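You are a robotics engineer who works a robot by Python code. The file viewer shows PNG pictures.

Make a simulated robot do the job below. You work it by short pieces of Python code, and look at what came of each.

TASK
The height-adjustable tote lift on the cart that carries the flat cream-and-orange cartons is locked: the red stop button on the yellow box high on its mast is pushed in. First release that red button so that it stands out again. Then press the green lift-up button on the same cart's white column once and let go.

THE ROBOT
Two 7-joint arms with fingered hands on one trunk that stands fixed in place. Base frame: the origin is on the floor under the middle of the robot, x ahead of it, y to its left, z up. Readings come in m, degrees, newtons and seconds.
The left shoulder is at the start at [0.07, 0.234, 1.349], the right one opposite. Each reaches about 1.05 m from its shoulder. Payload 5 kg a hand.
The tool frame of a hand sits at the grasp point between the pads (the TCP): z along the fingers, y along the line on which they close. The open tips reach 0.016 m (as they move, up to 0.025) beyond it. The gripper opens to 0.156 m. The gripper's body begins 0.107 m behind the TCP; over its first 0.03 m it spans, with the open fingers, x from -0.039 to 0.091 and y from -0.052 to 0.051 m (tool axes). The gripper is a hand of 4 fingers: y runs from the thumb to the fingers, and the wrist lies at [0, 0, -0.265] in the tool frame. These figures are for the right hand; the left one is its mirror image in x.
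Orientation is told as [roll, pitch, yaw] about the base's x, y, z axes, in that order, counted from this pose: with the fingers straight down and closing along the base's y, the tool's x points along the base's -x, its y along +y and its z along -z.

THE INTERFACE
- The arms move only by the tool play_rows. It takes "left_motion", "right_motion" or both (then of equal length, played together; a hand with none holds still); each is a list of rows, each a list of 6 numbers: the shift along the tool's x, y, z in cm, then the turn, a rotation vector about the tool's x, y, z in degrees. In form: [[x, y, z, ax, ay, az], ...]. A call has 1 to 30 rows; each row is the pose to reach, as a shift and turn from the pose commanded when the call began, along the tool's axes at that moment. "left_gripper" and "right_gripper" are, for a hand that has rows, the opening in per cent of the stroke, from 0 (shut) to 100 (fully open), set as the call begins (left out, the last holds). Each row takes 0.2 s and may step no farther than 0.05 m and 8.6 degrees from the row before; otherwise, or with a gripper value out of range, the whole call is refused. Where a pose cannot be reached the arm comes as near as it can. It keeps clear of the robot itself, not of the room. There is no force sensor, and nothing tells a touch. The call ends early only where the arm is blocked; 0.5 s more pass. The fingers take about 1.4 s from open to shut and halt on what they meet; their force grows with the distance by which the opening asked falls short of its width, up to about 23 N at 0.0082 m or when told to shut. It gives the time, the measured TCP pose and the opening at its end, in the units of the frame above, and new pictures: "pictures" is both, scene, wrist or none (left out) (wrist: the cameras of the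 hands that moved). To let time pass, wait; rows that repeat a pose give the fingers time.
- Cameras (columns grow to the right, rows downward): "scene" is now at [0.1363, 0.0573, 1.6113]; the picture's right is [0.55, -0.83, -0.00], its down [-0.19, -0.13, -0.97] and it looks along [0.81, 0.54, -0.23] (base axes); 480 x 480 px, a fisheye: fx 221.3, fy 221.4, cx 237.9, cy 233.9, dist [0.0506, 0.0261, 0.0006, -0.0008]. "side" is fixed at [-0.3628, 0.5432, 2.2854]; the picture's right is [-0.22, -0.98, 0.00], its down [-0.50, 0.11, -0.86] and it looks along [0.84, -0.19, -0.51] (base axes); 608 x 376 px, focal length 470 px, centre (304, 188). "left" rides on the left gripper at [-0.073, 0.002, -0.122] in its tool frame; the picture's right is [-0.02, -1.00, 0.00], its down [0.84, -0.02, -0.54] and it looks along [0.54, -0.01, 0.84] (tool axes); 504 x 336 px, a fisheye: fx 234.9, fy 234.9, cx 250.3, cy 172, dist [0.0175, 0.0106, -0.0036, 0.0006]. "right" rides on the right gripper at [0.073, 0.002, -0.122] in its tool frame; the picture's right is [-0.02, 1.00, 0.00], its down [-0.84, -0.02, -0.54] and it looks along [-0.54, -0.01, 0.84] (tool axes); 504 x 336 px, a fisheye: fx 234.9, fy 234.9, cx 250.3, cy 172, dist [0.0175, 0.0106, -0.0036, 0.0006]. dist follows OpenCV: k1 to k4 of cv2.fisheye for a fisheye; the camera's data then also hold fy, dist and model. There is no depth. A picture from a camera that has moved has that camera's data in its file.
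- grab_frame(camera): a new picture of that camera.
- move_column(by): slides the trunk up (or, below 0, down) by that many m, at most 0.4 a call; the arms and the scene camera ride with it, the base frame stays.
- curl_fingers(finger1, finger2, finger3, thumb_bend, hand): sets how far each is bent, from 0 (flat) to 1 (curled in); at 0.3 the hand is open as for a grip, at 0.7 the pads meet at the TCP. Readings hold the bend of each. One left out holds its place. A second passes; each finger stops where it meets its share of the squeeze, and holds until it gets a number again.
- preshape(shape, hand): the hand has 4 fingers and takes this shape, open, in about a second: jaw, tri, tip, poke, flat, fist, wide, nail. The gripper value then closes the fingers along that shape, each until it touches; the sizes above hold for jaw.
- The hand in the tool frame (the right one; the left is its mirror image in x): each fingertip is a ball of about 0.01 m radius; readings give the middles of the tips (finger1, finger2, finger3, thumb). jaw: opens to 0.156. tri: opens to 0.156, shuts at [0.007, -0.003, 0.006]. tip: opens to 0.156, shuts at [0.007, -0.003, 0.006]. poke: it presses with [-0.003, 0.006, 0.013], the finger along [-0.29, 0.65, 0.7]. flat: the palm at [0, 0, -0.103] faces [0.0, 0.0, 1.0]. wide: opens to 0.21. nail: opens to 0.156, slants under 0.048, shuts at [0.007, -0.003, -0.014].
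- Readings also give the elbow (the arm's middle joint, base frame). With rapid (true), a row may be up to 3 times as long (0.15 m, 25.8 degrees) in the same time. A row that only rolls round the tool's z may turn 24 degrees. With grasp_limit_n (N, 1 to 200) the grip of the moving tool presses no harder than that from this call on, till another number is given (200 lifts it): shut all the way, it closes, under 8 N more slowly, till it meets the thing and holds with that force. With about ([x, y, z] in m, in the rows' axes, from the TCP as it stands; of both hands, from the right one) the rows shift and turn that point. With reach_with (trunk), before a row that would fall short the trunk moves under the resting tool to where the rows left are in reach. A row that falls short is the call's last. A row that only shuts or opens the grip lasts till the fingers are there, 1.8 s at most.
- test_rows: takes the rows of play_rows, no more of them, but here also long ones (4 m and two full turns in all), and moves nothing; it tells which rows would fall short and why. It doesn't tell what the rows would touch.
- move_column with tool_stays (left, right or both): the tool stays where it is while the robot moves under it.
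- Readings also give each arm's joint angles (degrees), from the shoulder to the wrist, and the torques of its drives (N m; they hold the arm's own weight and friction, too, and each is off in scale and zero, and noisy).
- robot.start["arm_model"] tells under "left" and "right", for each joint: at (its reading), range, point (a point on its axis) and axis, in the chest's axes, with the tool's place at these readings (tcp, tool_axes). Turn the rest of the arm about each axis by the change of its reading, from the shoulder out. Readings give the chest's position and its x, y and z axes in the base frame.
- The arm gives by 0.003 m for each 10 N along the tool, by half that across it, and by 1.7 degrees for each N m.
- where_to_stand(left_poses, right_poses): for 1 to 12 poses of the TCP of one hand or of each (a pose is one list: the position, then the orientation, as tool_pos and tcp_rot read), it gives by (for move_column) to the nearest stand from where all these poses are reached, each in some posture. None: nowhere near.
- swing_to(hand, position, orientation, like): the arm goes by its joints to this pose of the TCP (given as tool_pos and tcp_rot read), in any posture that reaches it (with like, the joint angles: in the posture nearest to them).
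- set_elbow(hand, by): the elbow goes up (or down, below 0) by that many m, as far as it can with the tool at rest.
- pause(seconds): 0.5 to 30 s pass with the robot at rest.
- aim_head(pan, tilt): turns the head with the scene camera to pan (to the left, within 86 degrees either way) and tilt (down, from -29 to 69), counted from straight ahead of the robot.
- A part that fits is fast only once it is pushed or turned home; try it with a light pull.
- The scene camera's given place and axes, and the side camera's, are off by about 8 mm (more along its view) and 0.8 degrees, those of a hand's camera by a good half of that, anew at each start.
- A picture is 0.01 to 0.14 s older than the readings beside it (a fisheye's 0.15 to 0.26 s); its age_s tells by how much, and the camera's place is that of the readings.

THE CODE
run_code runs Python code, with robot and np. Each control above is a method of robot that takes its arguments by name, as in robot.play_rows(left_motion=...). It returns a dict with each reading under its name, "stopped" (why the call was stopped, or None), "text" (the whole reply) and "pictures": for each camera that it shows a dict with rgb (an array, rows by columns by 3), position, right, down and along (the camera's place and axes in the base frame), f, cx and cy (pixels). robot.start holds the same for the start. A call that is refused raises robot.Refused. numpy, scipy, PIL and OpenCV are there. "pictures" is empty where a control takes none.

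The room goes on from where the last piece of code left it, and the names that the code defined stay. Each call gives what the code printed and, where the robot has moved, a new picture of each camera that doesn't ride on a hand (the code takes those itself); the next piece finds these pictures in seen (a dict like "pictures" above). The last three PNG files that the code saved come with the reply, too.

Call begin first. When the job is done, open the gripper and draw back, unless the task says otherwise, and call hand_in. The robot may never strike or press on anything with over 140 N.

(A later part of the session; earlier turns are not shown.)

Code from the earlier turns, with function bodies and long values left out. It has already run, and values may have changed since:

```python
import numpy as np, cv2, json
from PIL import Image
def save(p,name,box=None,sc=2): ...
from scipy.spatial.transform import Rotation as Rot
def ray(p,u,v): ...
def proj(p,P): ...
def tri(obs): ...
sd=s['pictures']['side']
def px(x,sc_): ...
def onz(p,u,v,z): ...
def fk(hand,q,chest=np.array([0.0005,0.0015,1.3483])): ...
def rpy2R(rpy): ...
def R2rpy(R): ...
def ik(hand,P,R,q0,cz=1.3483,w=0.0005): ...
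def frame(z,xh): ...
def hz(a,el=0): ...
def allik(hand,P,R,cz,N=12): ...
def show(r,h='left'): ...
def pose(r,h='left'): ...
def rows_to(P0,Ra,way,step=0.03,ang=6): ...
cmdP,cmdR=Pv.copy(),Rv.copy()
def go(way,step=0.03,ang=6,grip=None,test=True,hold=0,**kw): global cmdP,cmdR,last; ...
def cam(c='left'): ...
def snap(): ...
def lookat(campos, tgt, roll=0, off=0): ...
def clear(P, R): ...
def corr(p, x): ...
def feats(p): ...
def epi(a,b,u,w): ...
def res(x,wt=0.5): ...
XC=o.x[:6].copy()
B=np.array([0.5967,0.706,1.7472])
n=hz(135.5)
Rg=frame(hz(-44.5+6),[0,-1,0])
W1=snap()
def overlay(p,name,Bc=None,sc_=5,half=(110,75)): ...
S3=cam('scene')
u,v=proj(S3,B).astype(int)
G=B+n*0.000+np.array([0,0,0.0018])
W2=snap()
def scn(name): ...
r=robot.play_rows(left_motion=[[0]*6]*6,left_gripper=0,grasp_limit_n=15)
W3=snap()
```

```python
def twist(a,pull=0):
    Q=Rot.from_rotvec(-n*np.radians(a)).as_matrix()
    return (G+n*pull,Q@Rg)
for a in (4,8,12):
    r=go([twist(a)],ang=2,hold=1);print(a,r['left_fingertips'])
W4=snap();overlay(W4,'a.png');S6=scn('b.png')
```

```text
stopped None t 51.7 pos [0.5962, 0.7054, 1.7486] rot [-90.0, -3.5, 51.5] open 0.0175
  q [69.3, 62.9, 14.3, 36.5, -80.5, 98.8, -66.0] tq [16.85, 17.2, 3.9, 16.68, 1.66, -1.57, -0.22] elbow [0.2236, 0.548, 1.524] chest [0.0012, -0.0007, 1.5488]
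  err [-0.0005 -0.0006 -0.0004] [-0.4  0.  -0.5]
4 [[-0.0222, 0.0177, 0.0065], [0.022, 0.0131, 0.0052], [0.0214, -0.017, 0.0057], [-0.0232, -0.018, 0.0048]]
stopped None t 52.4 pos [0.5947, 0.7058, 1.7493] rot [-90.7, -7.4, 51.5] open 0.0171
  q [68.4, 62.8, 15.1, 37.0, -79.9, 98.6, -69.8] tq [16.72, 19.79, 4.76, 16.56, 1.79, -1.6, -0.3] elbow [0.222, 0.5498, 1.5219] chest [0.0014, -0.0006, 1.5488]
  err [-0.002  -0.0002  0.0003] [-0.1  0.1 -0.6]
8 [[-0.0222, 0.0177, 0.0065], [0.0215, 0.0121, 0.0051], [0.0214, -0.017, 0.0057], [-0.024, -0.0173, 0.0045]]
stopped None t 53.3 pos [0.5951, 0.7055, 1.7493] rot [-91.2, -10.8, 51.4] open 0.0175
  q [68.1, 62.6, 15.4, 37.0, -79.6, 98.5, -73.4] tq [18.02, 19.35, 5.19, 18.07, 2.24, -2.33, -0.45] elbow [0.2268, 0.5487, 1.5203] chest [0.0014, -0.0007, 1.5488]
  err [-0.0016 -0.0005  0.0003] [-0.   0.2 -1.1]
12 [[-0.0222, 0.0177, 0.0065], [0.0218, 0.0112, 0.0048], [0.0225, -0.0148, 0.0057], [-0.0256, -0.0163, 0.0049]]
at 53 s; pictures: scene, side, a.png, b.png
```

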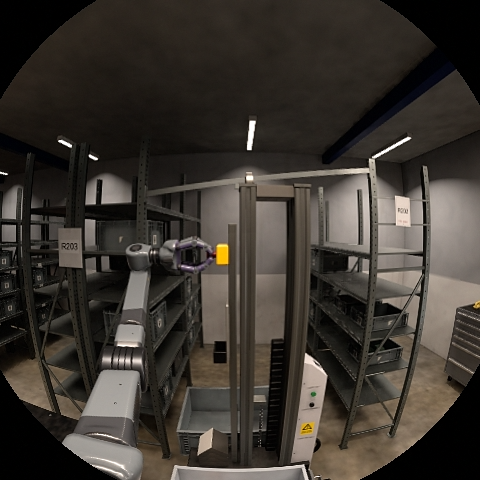

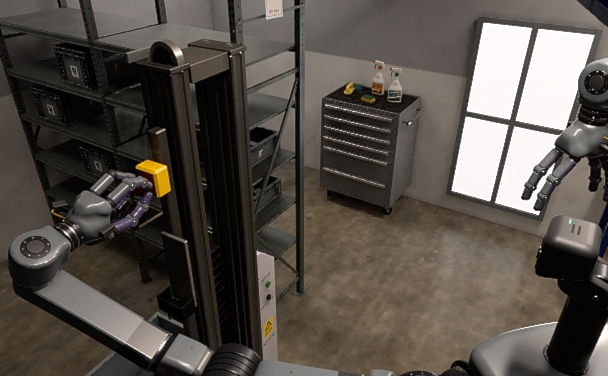

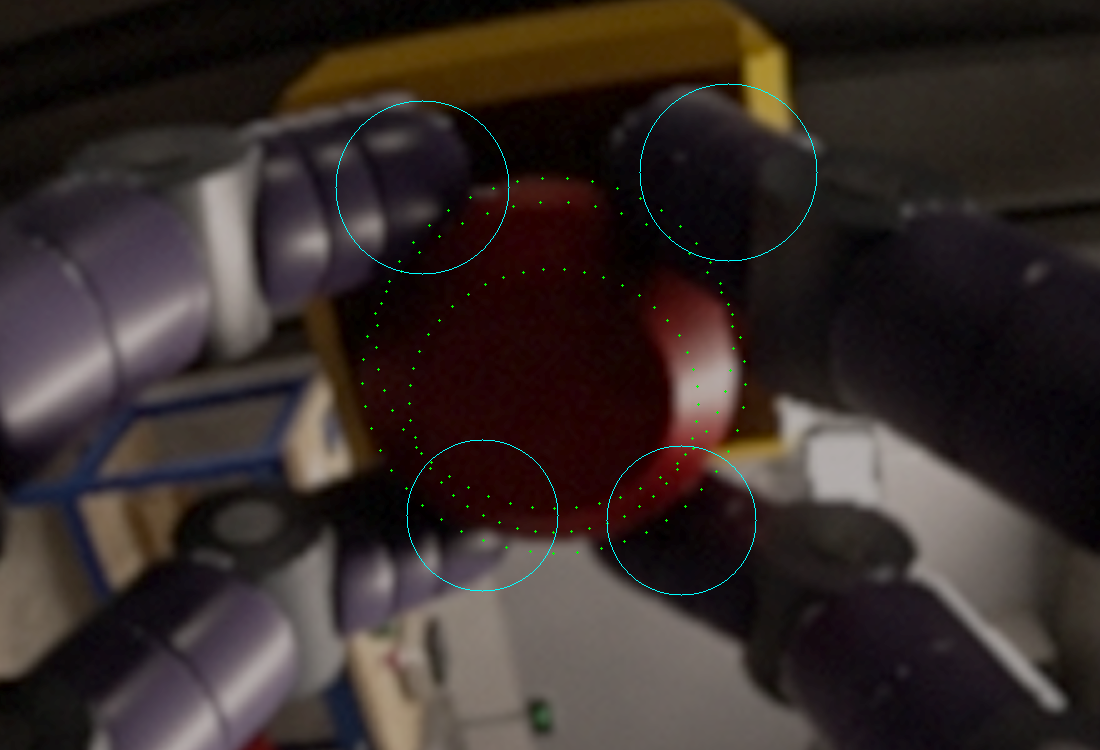

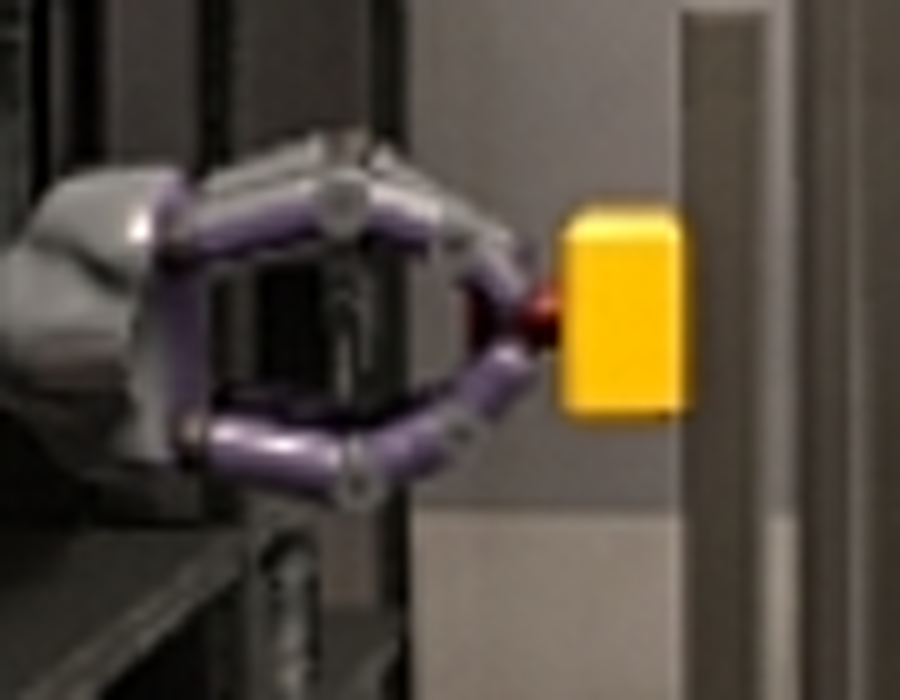

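```python
r=go([twist(0)],ang=3,hold=1);print(r['left_fingertips'])
def force(r,tq0):
    q=np.array(r['left_joint angles']);ch=np.array(r['chest position']);P,R,_=fk('left',q,ch);J=np.zeros((6,7))
    for i in range(7):
        d=np.zeros(7);d[i]=0.01;P2,R2,_=fk('left',q+d,ch);J[:3,i]=(P2-P)/np.radians(.01);J[3:,i]=Rot.from_matrix(R2@R.T).as_rotvec()/np.radians(.01)
    dt=np.array(r['left_joint torques'])-tq0;w=1/np.array([1.5,1.5,1,1,.2,.2,.1])
    return np.linalg.lstsq(J[:3].T*w[:,None],dt*w,rcond=None)[0]
tq0=np.array(r['left_joint torques'])
for d in (0.002,0.004,0.006):
    r=go([twist(0,d)],hold=1);F_=force(r,tq0);print(d,'moved',round((pose(r)[0]-G)@n,4),'F',F_,round(F_@n,1),r['left_fingertips'])
W5=snap();overlay(W5,'a.png');S7=scn('b.png')
```

```text
stopped None t 54.4 pos [0.5978, 0.7055, 1.7489] rot [-89.9, -1.5, 51.5] open 0.0185
  q [69.6, 63.3, 13.2, 36.2, -79.9, 98.8, -64.1] tq [16.54, 19.18, 5.26, 15.53, 1.81, -1.95, 0.63] elbow [0.225, 0.5518, 1.5254] chest [0.0007, -0.0003, 1.5491]
  err [ 0.0011 -0.0005 -0.0001] [-0.1 -0.   1.5]
[[-0.0222, 0.0162, 0.0063], [0.0223, 0.0132, 0.0052], [0.0215, -0.0132, 0.0047], [-0.0233, -0.0179, 0.0051]]
stopped None t 55.1 pos [0.5977, 0.7056, 1.7489] rot [-89.9, -1.7, 51.6] open 0.0185
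  q [69.3, 63.3, 13.5, 36.5, -79.8, 98.8, -64.1] tq [16.52, 20.07, 5.9, 15.31, 1.87, -2.06, 0.58] elbow [0.2233, 0.5514, 1.524] chest [0.0026, -0.0008, 1.5478]
  err [ 0.0024 -0.0018 -0.0001] [-0.1 -0.1  1.7]
0.002 moved -0.001 F [-0.9928  1.3658  0.0295] 1.7 [[-0.0222, 0.0162, 0.0063], [0.0223, 0.0132, 0.0052], [0.0215, -0.0132, 0.0047], [-0.0233, -0.0179, 0.0051]]
stopped None t 55.5 pos [0.5976, 0.7057, 1.749] rot [-89.8, -1.7, 51.4] open 0.018
  q [70.0, 63.4, 13.0, 35.9, -79.9, 99.0, -64.4] tq [17.86, 22.17, 5.9, 15.45, 1.99, -2.12, 0.51] elbow [0.2215, 0.5513, 1.5266] chest [0.0018, -0.0022, 1.5483]
  err [ 0.0038 -0.0031  0.    ] [-0.2  0.1  1.7]
0.004 moved -0.0009 F [-2.5177  2.8248  0.1856] 3.8 [[-0.0224, 0.0165, 0.0062], [0.0223, 0.0132, 0.0052], [0.0215, -0.0132, 0.0047], [-0.0233, -0.0179, 0.0051]]
stopped None t 56.0 pos [0.5967, 0.7047, 1.7492] rot [-89.7, -1.7, 51.3] open 0.018
  q [70.4, 63.5, 12.7, 35.6, -80.0, 99.2, -64.5] tq [19.32, 23.38, 7.18, 15.62, 2.3, -2.92, 0.59] elbow [0.2234, 0.5512, 1.5275] chest [0.0021, -0.0022, 1.5483]
  err [ 0.0043 -0.0055  0.0002] [-0.3  0.2  1.7]
0.006 moved -0.0009 F [-2.2886  5.5097  2.5011] 5.5 [[-0.0224, 0.0165, 0.0062], [0.0223, 0.0132, 0.0052], [0.0215, -0.0132, 0.0047], [-0.0233, -0.0179, 0.0051]]
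at 56 s; pictures: scene, side, a.png, b.png
```

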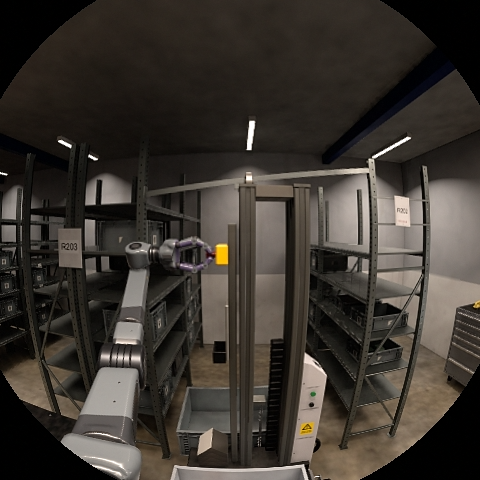

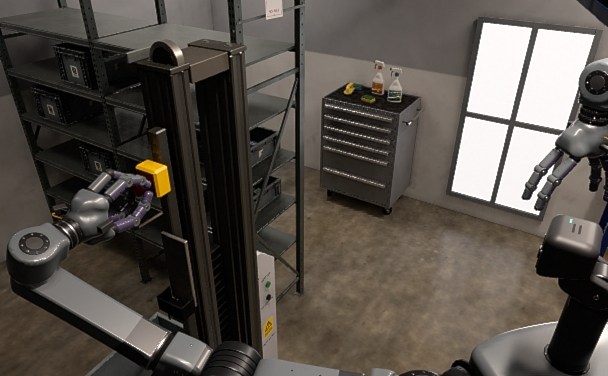

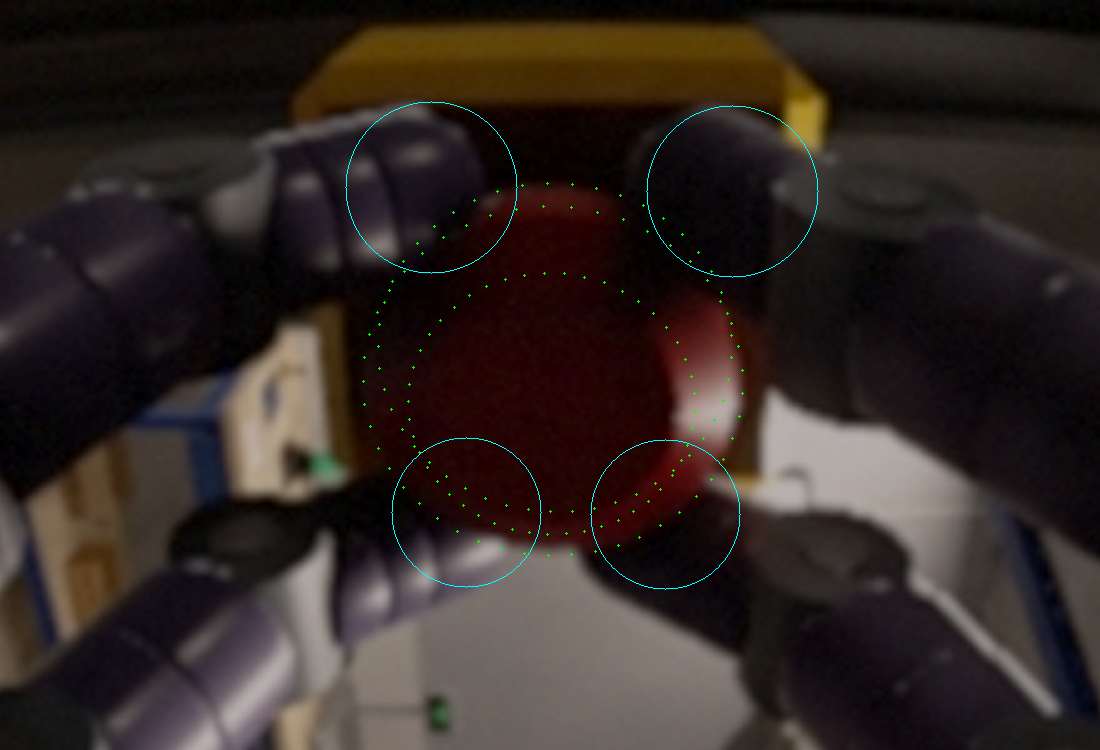

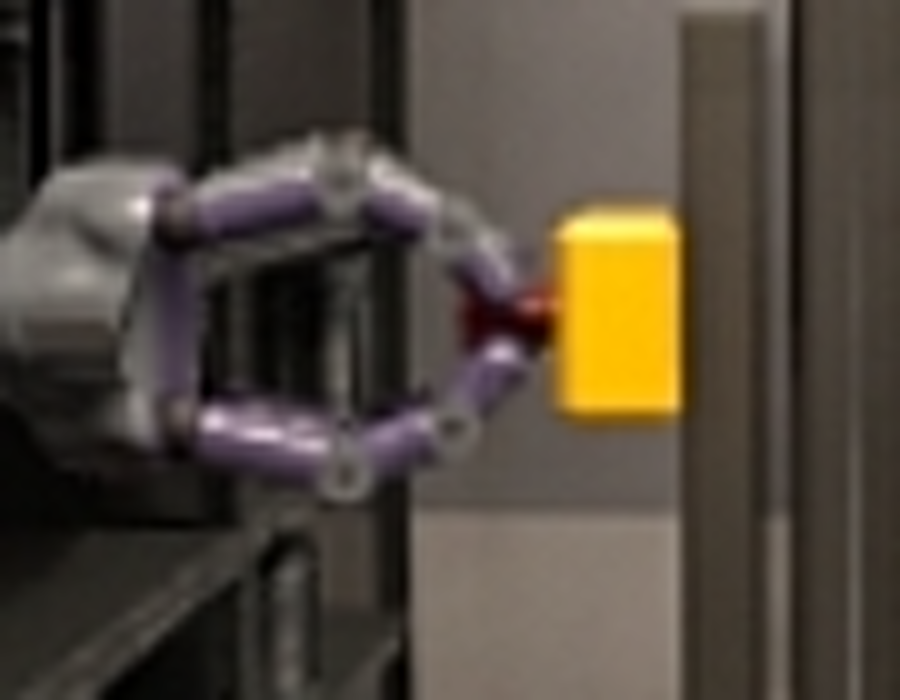

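```python
for d in (0.008,0.010,0.012,0.014):
    r=go([twist(1,d)],hold=1);F_=force(r,tq0);mv=(pose(r)[0]-G)@n;print(d,'moved',round(mv,4),'F',F_,round(F_@n,1),r['left_fingertips'])
    if mv>0.005 or F_@n>30: break
W6=snap();overlay(W6,'a.png');S8=scn('b.png')
```

```text
stopped None t 56.9 pos [0.5905, 0.7109, 1.7493] rot [-90.0, -2.2, 51.7] open 0.0173
  q [69.7, 63.8, 13.3, 35.9, -79.7, 99.1, -65.0] tq [17.09, 18.39, 5.11, 17.1, 2.1, -3.11, 0.45] elbow [0.2172, 0.553, 1.529] chest [0.0015, 0.0002, 1.5477]
  err [-0.0005 -0.0007  0.0003] [-0.1 -0.2  1.2]
0.008 moved 0.0079 F [ 4.561  -0.0178  4.0339] -3.3 [[-0.0224, 0.0165, 0.0062], [0.0223, 0.0132, 0.0052], [0.0215, -0.0132, 0.0047], [-0.0237, -0.0178, 0.0052]]
at 57 s; pictures: scene, side, a.png, b.png
```

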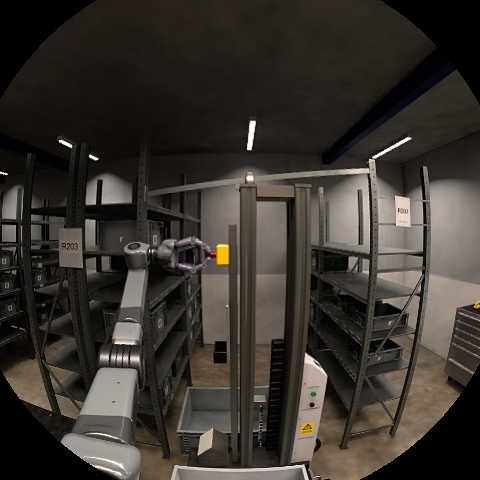

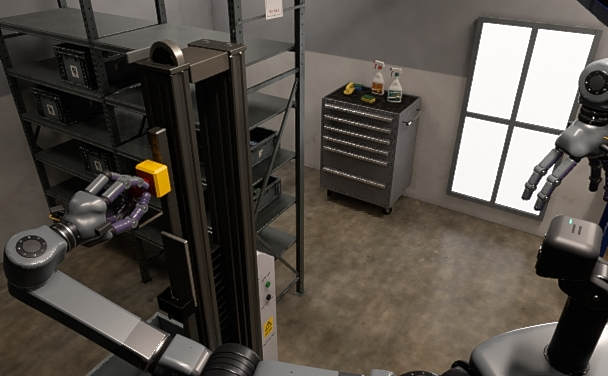

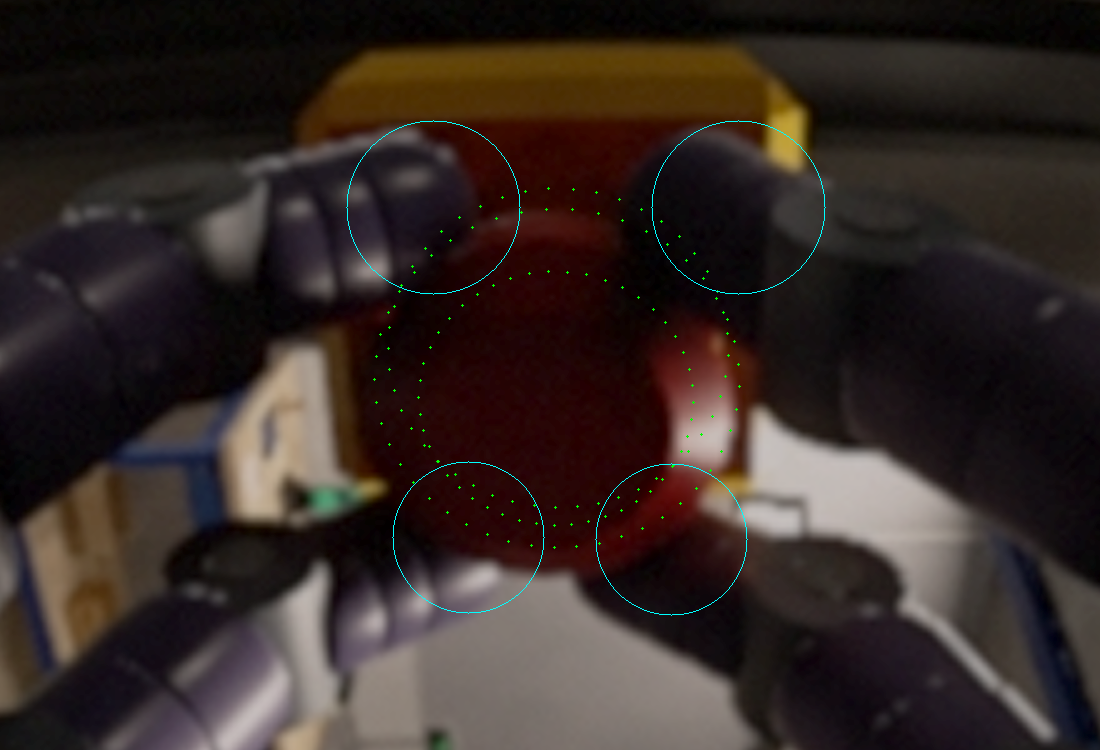

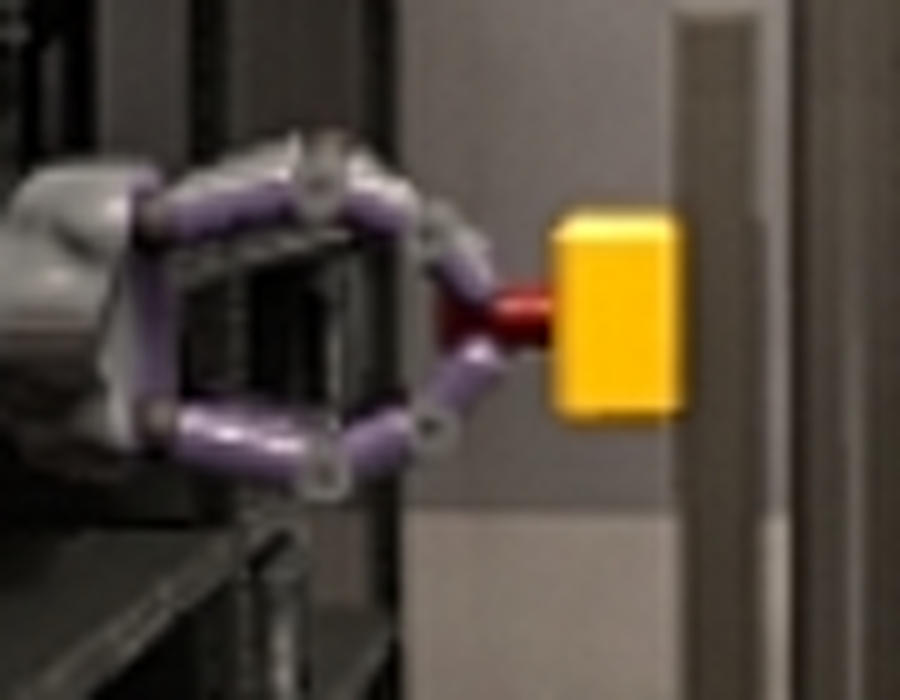

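```python
for d in (0.010,0.012,0.014):
    r=go([twist(1,d)],hold=1);F_=force(r,tq0);mv=(pose(r)[0]-G)@n;print(d,'moved',round(mv,4),'F',F_,round(F_@n,1),r['left_fingertips'])
    if d-mv>0.003: break
S9=scn('b.png')
```

```text
stopped None t 57.8 pos [0.5904, 0.7109, 1.7492] rot [-90.0, -2.3, 51.6] open 0.0175
  q [70.1, 63.9, 13.0, 35.4, -79.7, 99.3, -65.3] tq [16.87, 19.59, 5.62, 15.58, 1.99, -3.19, 0.39] elbow [0.2224, 0.5503, 1.5305] chest [0.002, -0.0011, 1.549]
  err [ 0.0008 -0.0021  0.0002] [-0.1 -0.1  1.3]
0.01 moved 0.0079 F [2.8002 2.5334 2.9512] -0.2 [[-0.0224, 0.0165, 0.0062], [0.0223, 0.0132, 0.0052], [0.0215, -0.0132, 0.0047], [-0.0237, -0.0178, 0.0052]]
stopped None t 58.7 pos [0.5903, 0.711, 1.749] rot [-90.0, -2.3, 51.6] open 0.0175
  q [70.1, 64.0, 13.0, 35.2, -79.7, 99.3, -65.4] tq [15.98, 21.58, 6.04, 14.56, 1.68, -2.61, 0.42] elbow [0.2214, 0.5506, 1.5273] chest [0.0022, -0.0014, 1.5487]
  err [ 0.0022 -0.0034  0.    ] [-0.1 -0.1  1.3]
0.012 moved 0.0081 F [-0.9784  4.3808 -0.1345] 3.8 [[-0.0224, 0.0165, 0.0062], [0.0223, 0.0132, 0.0052], [0.0215, -0.0132, 0.0047], [-0.024, -0.0171, 0.005]]
at 59 s; pictures: scene, side, b.png
```

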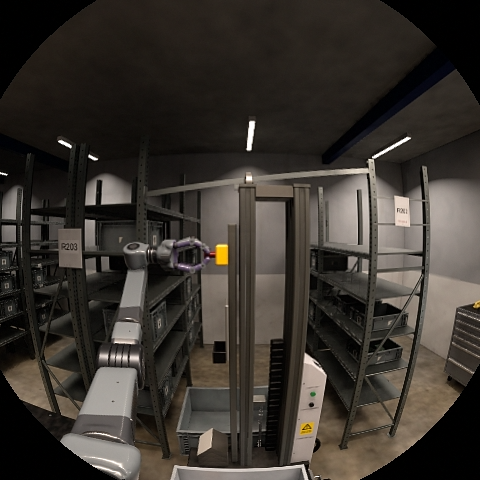

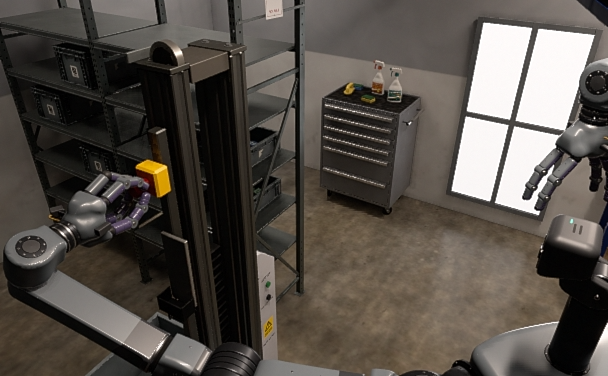

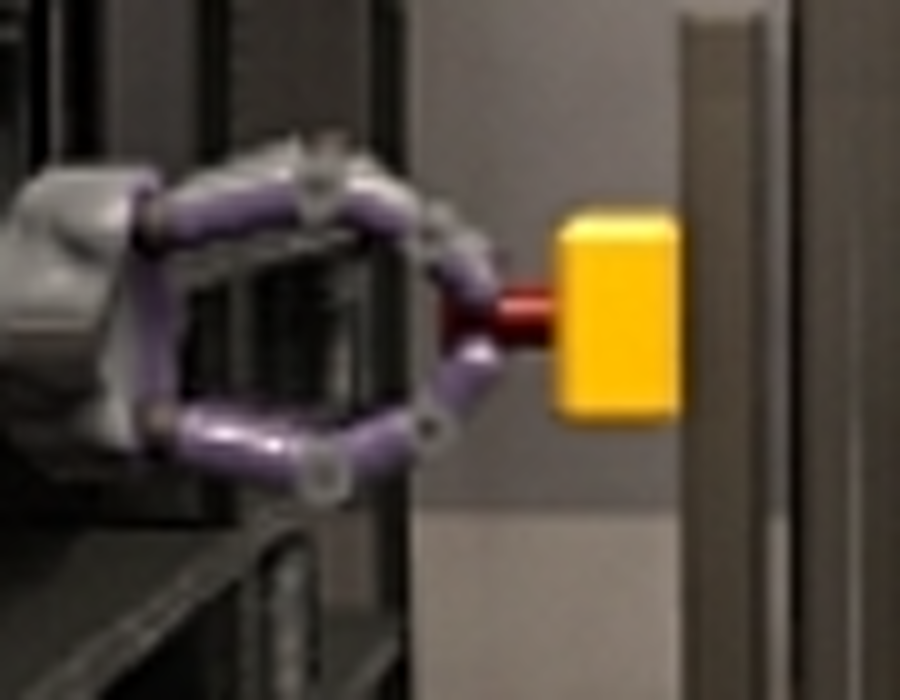

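```python
r=go([twist(2,0.009)],hold=0)
r=robot.play_rows(left_motion=[[0]*6]*7,left_gripper=55);last=r;show(r);print(r['left_fingertips'])
if r['left_opening']>0.07:
    r=go([(G+n*0.03+hz(225)*0.005,frame(hz(-44.5+10),[0,-1,0])),(G+n*0.055+hz(225)*0.03,frame(hz(-44.5+20),[0,-1,0])),(np.array([0.50,0.73,1.748]),frame(hz(-10),[0,-1,0]))],step=0.012,ang=4,hold=2)
S10=scn('b.png');W7=snap();overlay(W7,'a.png',B+n*0.008)
SD=cam('side');save(np.hstack([sd['rgb'][150:215,115:185],SD['rgb'][150:215,115:185]]),'c.png',sc=8)
```

```text
stopped None t 59.4 pos [0.5903, 0.7109, 1.749] rot [-90.0, -3.0, 51.4] open 0.0176
  q [70.3, 63.9, 12.8, 35.3, -79.7, 99.4, -66.0] tq [17.22, 20.14, 5.57, 16.13, 1.8, -2.13, 0.33] elbow [0.2201, 0.5527, 1.5287] chest [0.0011, -0.0003, 1.5488]
  err [ 0.     -0.0014  0.    ] [-0.2  0.1  1. ]
stopped None t 62.1 pos [0.589, 0.7132, 1.7493] rot [-90.1, -1.9, 51.5] open 0.0848
  q [70.8, 64.0, 12.5, 34.8, -79.7, 99.5, -65.2] tq [14.37, 14.15, 2.44, 15.76, 1.11, -0.81, -0.04] elbow [0.2177, 0.5532, 1.5313] chest [0.0002, -0.0005, 1.5482]
[[-0.0218, 0.0528, 0.0066], [0.0221, 0.0531, 0.0061], [0.0222, -0.0516, 0.0058], [-0.0227, -0.0519, 0.0063]]
stopped None t 64.6 pos [0.4987, 0.7318, 1.7491] rot [-90.1, 0.1, 79.8] open 0.085
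  q [26.4, 56.5, 59.2, 79.3, -94.7, 85.7, -40.1] tq [9.18, 35.92, 1.27, 11.35, 0.92, -1.29, -0.06] elbow [0.1622, 0.5426, 1.4027] chest [0.0004, -0.0003, 1.5482]
  err [-0.0013  0.0018  0.0011] [ 0.1  0.2 -0.1]
at 65 s; pictures: scene, side, b.png, a.png, c.png
```

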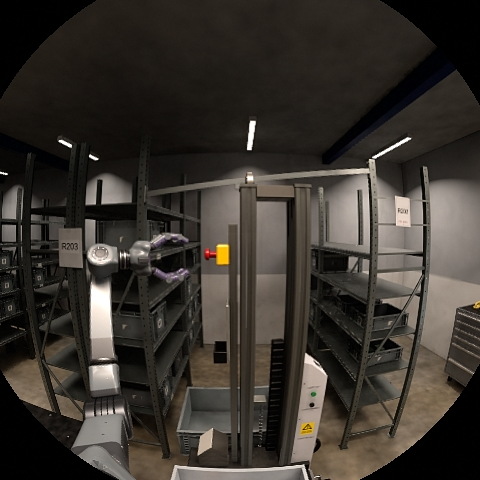

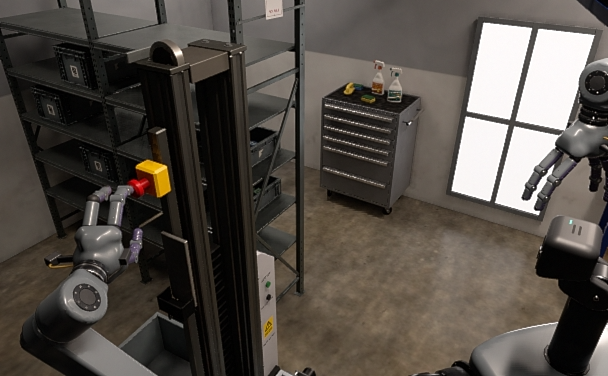

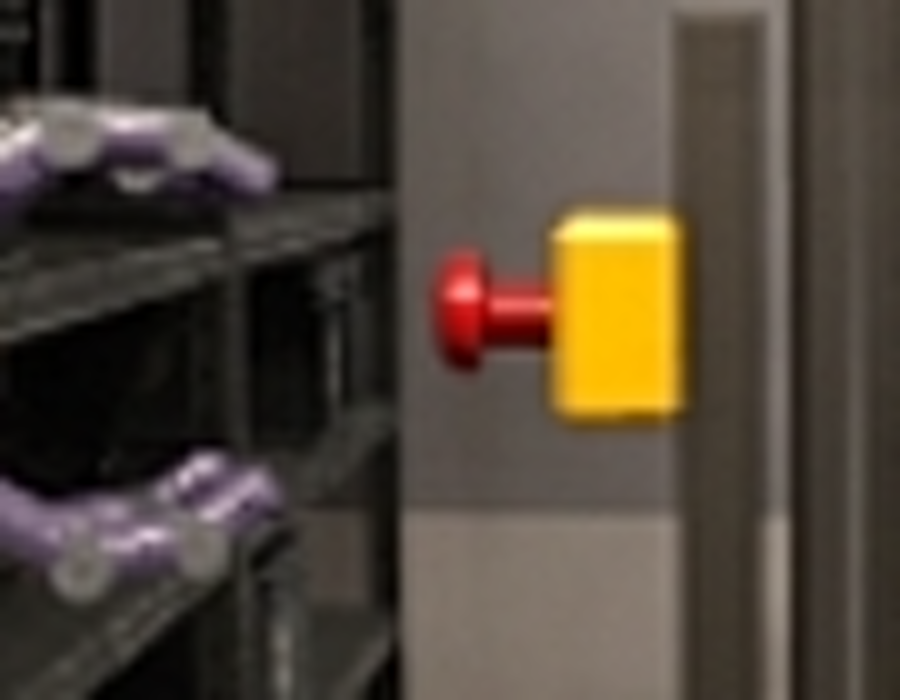

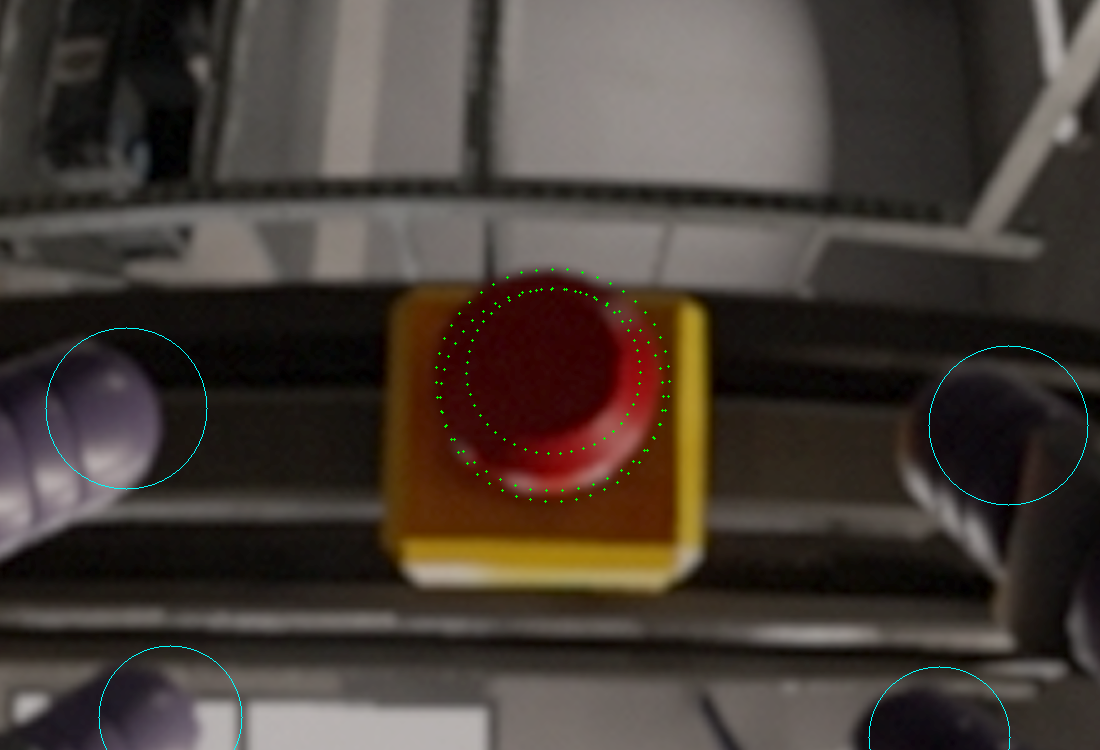

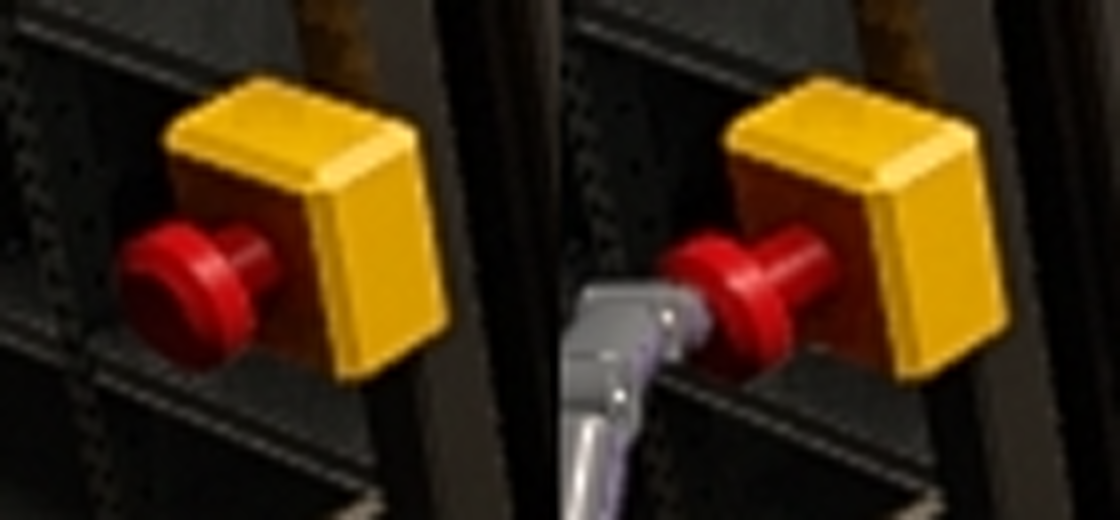

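```python
r=go([(np.array([0.43,0.66,1.72]),frame(hz(5),[0,-1,0])),(np.array([0.50,0.45,1.55]),frame(hz(15,-15),[0,-1,0]))],step=0.025,ang=5)
r=robot.preshape(shape='poke',hand='left');last=r;show(r);print(r['left_fingertips'],r['left_bend'],r['left_shape'])
r=robot.aim_head(pan=28,tilt=30);last=r;save(r['pictures']['scene'],'a.png',sc=2.5)
W=snap();save(W,'b.png',sc=2)
```

```text
NOT MOVED: left hand would fall short: row 16, 17 (row 16: joint 4 at its end (1 is at the shoulder); short by 0.007 m and 0.0 degrees; the last pose is in reach with the trunk moved by -0.05 m; with reach_with the robot looks for a place from which the rows are in reach)
left fingertips at the last pose, as now bent (base frame): [[0.486, 0.473, 1.5], [0.496, 0.431, 1.497], [0.524, 0.431, 1.598], [0.514, 0.473, 1.601]]
stopped None t 66.2 pos [0.4983, 0.7316, 1.7494] rot [-90.0, 0.0, 79.9] open 0.0
  q [26.4, 56.5, 59.1, 79.3, -94.6, 85.7, -40.1] tq [9.1, 35.75, 1.77, 12.19, 0.9, -1.48, -0.05] elbow [0.1622, 0.5426, 1.4027] chest [0.0001, -0.0004, 1.5482]
[[-0.0221, 0.01, -0.0392], [0.022, 0.012, -0.0373], [0.022, -0.0117, -0.0347], [-0.0016, 0.0044, 0.0072]] [0.82, 0.81, 0.8, 0.31] poke
at 68 s; pictures: scene, side, a.png, b.png
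```

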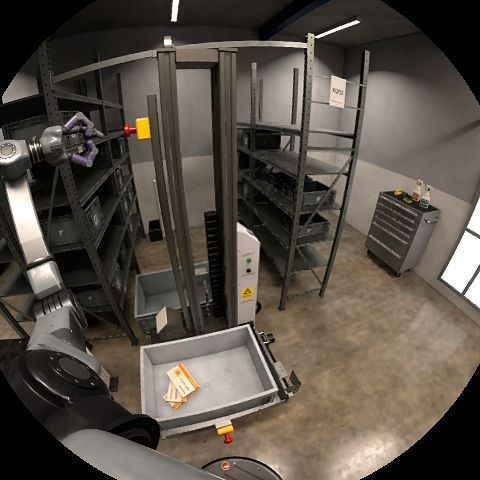

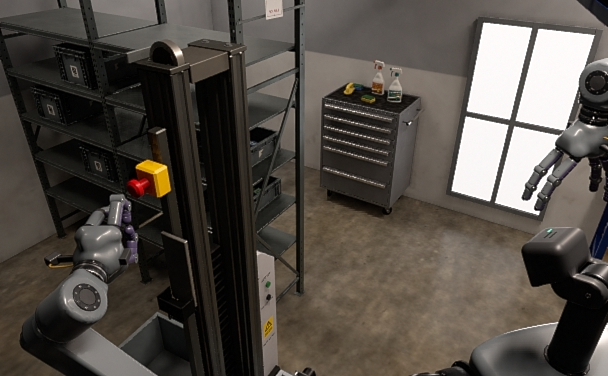

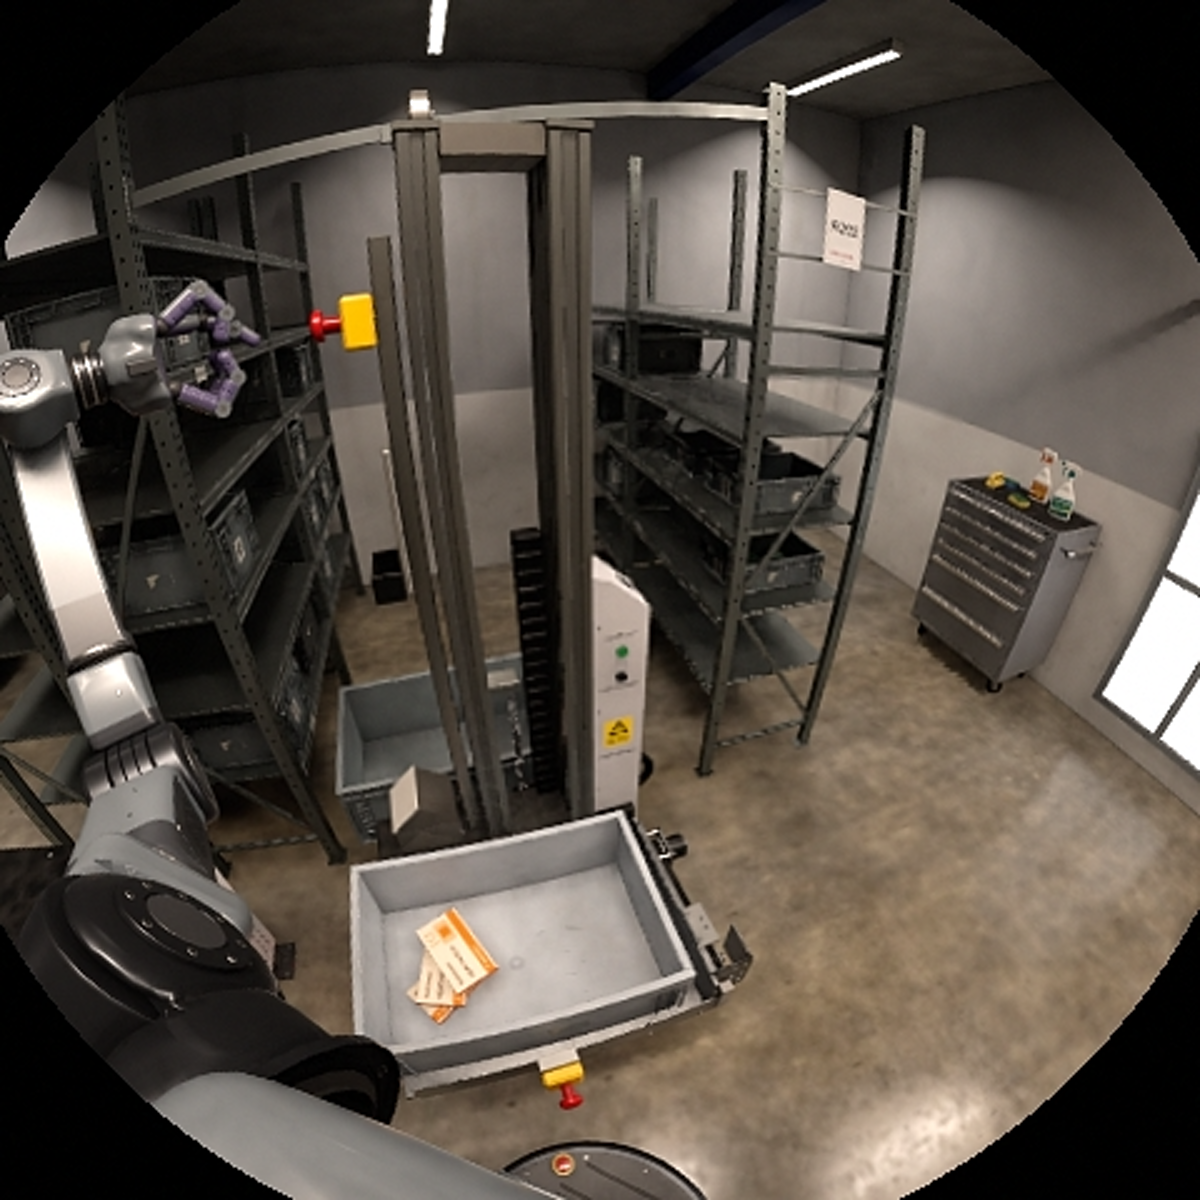

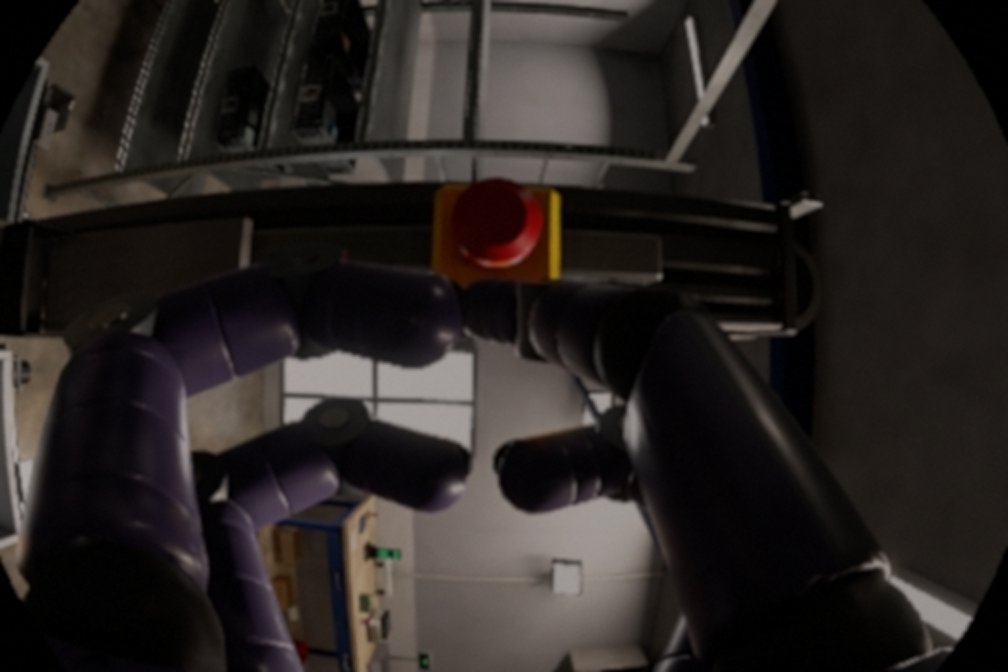

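```python
r=go([(np.array([0.44,0.68,1.70]),frame(hz(-5),[0,-1,0])),(np.array([0.53,0.50,1.50]),frame(hz(0,-5),[0,-1,0])),(np.array([0.66,0.36,1.33]),frame(hz(15,-15),[0,-1,0]))],step=0.028,ang=5)
if r:
    r=robot.preshape(shape='jaw',hand='left');last=r;show(r)
    W=snap();save(W,'b.png',sc=2);gv=[W]
```

```text
NOT MOVED: left hand would fall short: row 25 (row 25: the arm would meet the robot's body; short by 0.025 m and 2.0 degrees; another posture of the arm reaches the last pose; with reach_with the robot looks for a place from which the rows are in reach)
left fingertips at the last pose, as now bent (base frame): [[0.613, 0.372, 1.329], [0.624, 0.329, 1.327], [0.632, 0.33, 1.352], [0.665, 0.362, 1.329]]
at 68 s; pictures: scene, side
```

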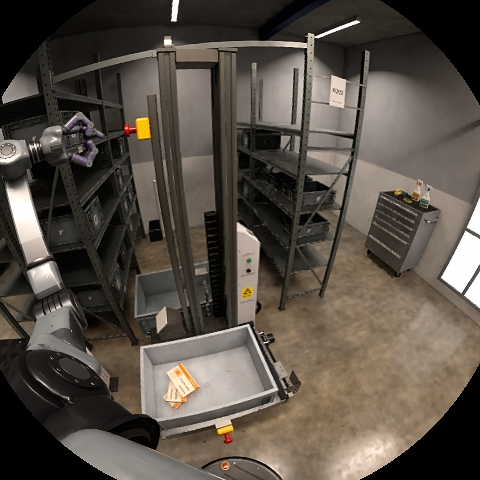

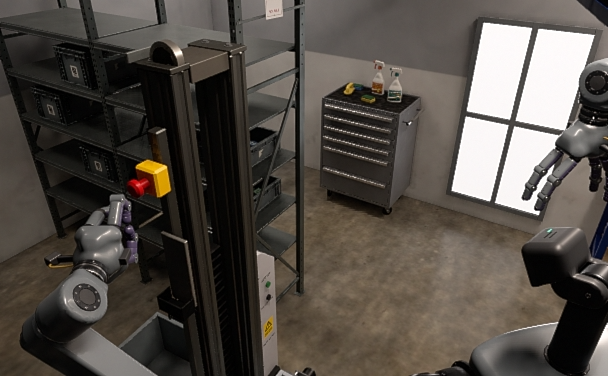

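```python
r=go([(np.array([0.44,0.68,1.72]),frame(hz(-5),[0,-1,0])),(np.array([0.52,0.50,1.68]),frame(hz(-5),[0,-1,0]))],step=0.025,ang=5)
if r:
    r=robot.move_column(by=-0.17);last=r;show(r);cmdP=cmdP+np.array([0,0,-0.17])
    print(pose(r)[0]-cmdP)
    Gn=np.array([0.878,0.39,1.155])
    for way in ([(np.array([0.66,0.36,1.33]),frame(hz(10,-10),[0,-1,0])),(np.array([0.77,0.29,1.20]),frame(hz(35,-12),[0,-1,0]))],):
        print(robot.test_rows(left_motion=rows_to(cmdP,cmdR,way,0.025,5))['text'])
```

```text
stopped None t 71.1 pos [0.5195, 0.5002, 1.6792] rot [-90.1, -0.1, 85.1] open 0.0
  q [14.6, 30.7, 57.5, 125.7, -110.3, 79.3, -18.2] tq [8.81, 22.32, 1.52, 7.4, 0.52, -1.83, -0.01] elbow [0.159, 0.4371, 1.2715] chest [0.0003, -0.0009, 1.548]
  err [-0.0005  0.0002 -0.0008] [ 0.1 -0.1  0.1]
stopped None t 73.8 pos [0.5183, 0.502, 1.5101] rot [-90.2, 0.1, 85.0] open 0.0
  q [14.9, 30.6, 57.4, 125.6, -110.6, 79.6, -18.3] tq [8.48, 22.58, 1.88, 7.66, 0.53, -1.84, -0.06] elbow [0.1617, 0.4342, 1.1083] chest [-0.0004, -0.0, 1.3775]
[-0.0017  0.002   0.0001]
every row is in reach
left fingertips at the last pose, as now bent (base frame): [[0.722, 0.286, 1.198], [0.746, 0.25, 1.192], [0.754, 0.25, 1.217], [0.774, 0.294, 1.199]]
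at 74 s; pictures: scene, side
```

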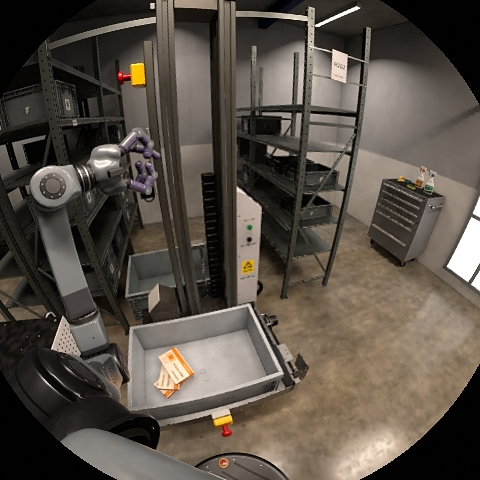

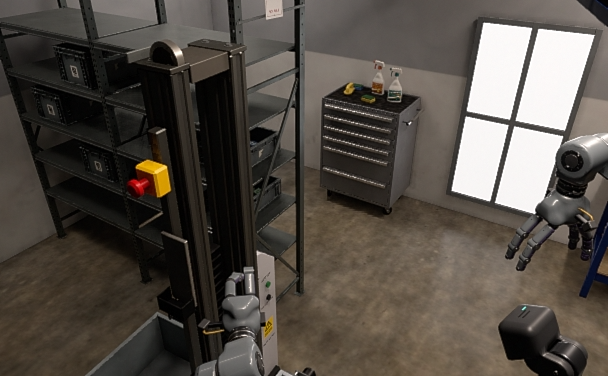

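```python
r=robot.set_elbow(hand='left',by=0.15);last=r;show(r)
r=go([(np.array([0.66,0.36,1.33]),frame(hz(10,-10),[0,-1,0]))],step=0.025,ang=5)
if r:
    r=robot.preshape(shape='jaw',hand='left');last=r;show(r)
    W=snap();save(W,'b.png',sc=2);gv=[W]
```

```text
stopped None t 76.8 pos [0.5194, 0.5007, 1.5097] rot [-90.2, 0.0, 85.1] open 0.0
  q [-50.1, 50.8, 85.2, 125.1, -79.4, 36.9, -13.3] tq [1.81, 17.8, 12.91, 1.8, 0.87, -1.83, -0.06] elbow [-0.0802, 0.5287, 1.2475] chest [0.0005, 0.0006, 1.378]
stopped None t 80.0 pos [0.6595, 0.3592, 1.3305] rot [-80.1, -1.7, 99.9] open 0.0
  q [-40.9, 82.8, 52.1, 135.4, -155.1, 54.8, 66.6] tq [10.28, 17.23, 14.97, -0.68, -0.72, -0.56, -0.03] elbow [0.0729, 0.585, 1.3509] chest [-0.0004, 0.0013, 1.3784]
  err [-0.0005 -0.0008  0.0005] [ 0.1 -0.2 -0.1]
stopped None t 80.9 pos [0.6592, 0.359, 1.3306] rot [-80.1, -1.7, 99.9] open 0.1524
  q [-40.9, 83.0, 52.0, 135.4, -155.2, 54.9, 66.8] tq [10.62, 15.94, 15.82, -0.93, -0.64, -0.73, -0.04] elbow [0.0719, 0.586, 1.3514] chest [-0.0009, 0.0017, 1.3784]
at 81 s; pictures: scene, side, b.png
```

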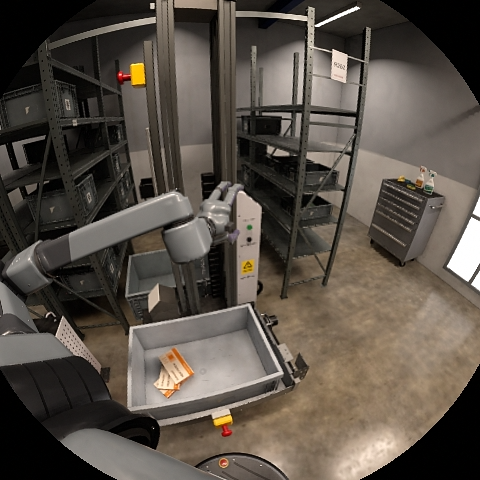

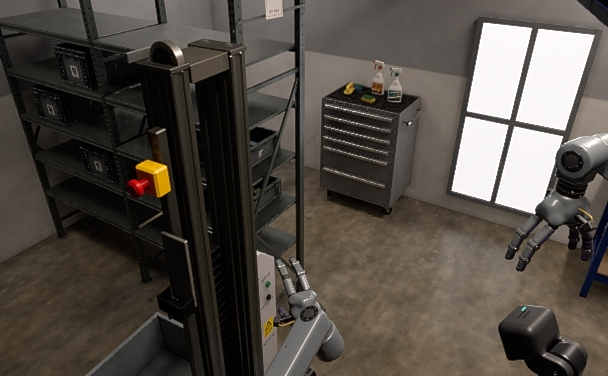

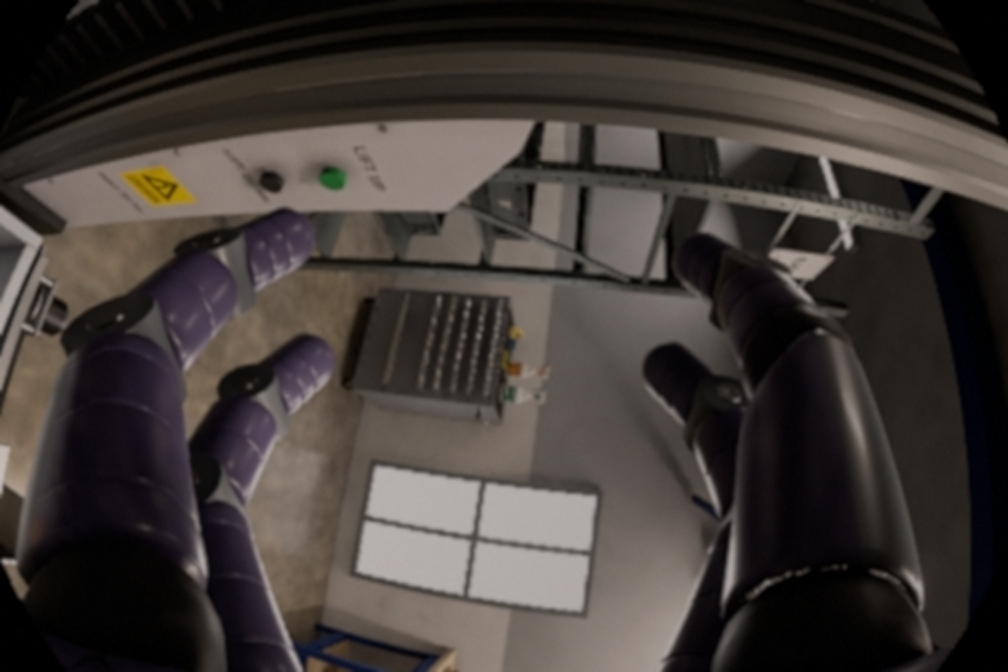

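```python
r=go([(np.array([0.77,0.31,1.22]),frame(hz(35,-15),[0,-1,0]))],step=0.02,ang=4,hold=3)
if r: W=snap();save(W,'a.png',sc=2);gv.append(W)
r=go([(np.array([0.81,0.30,1.17]),frame(hz(62,-5),[1,-1,0]))],step=0.02,ang=4,hold=3)
if r: W=snap();save(W,'b.png',sc=2);gv.append(W)
```

```text
stopped None t 84.5 pos [0.7687, 0.3115, 1.2194] rot [-74.9, -9.7, 122.5] open 0.1552
  q [-56.5, 141.1, 46.3, 105.3, -146.6, 80.8, 103.9] tq [22.66, 4.33, 13.97, -7.4, -0.9, 0.85, -0.05] elbow [0.3237, 0.4365, 1.5172] chest [-0.0006, 0.0015, 1.3781]
  err [-0.0013  0.0015 -0.0006] [ 0.1 -0.1 -0.3]
NOT MOVED: left hand would fall short: row 3, 4, 5, 6, 7, 8, 9, 10, 11 (row 3: joint 1, 2 at its end (1 is at the shoulder); short by 0.004 m and 2.0 degrees; another posture of the arm reaches the last pose; with reach_with the robot looks for a place from which the rows are in reach)
left fingertips at the last pose, as now bent (base frame): [[0.787, 0.31, 1.083], [0.826, 0.29, 1.081], [0.837, 0.301, 1.255], [0.799, 0.322, 1.256]]
at 85 s; pictures: scene, side, a.png
```

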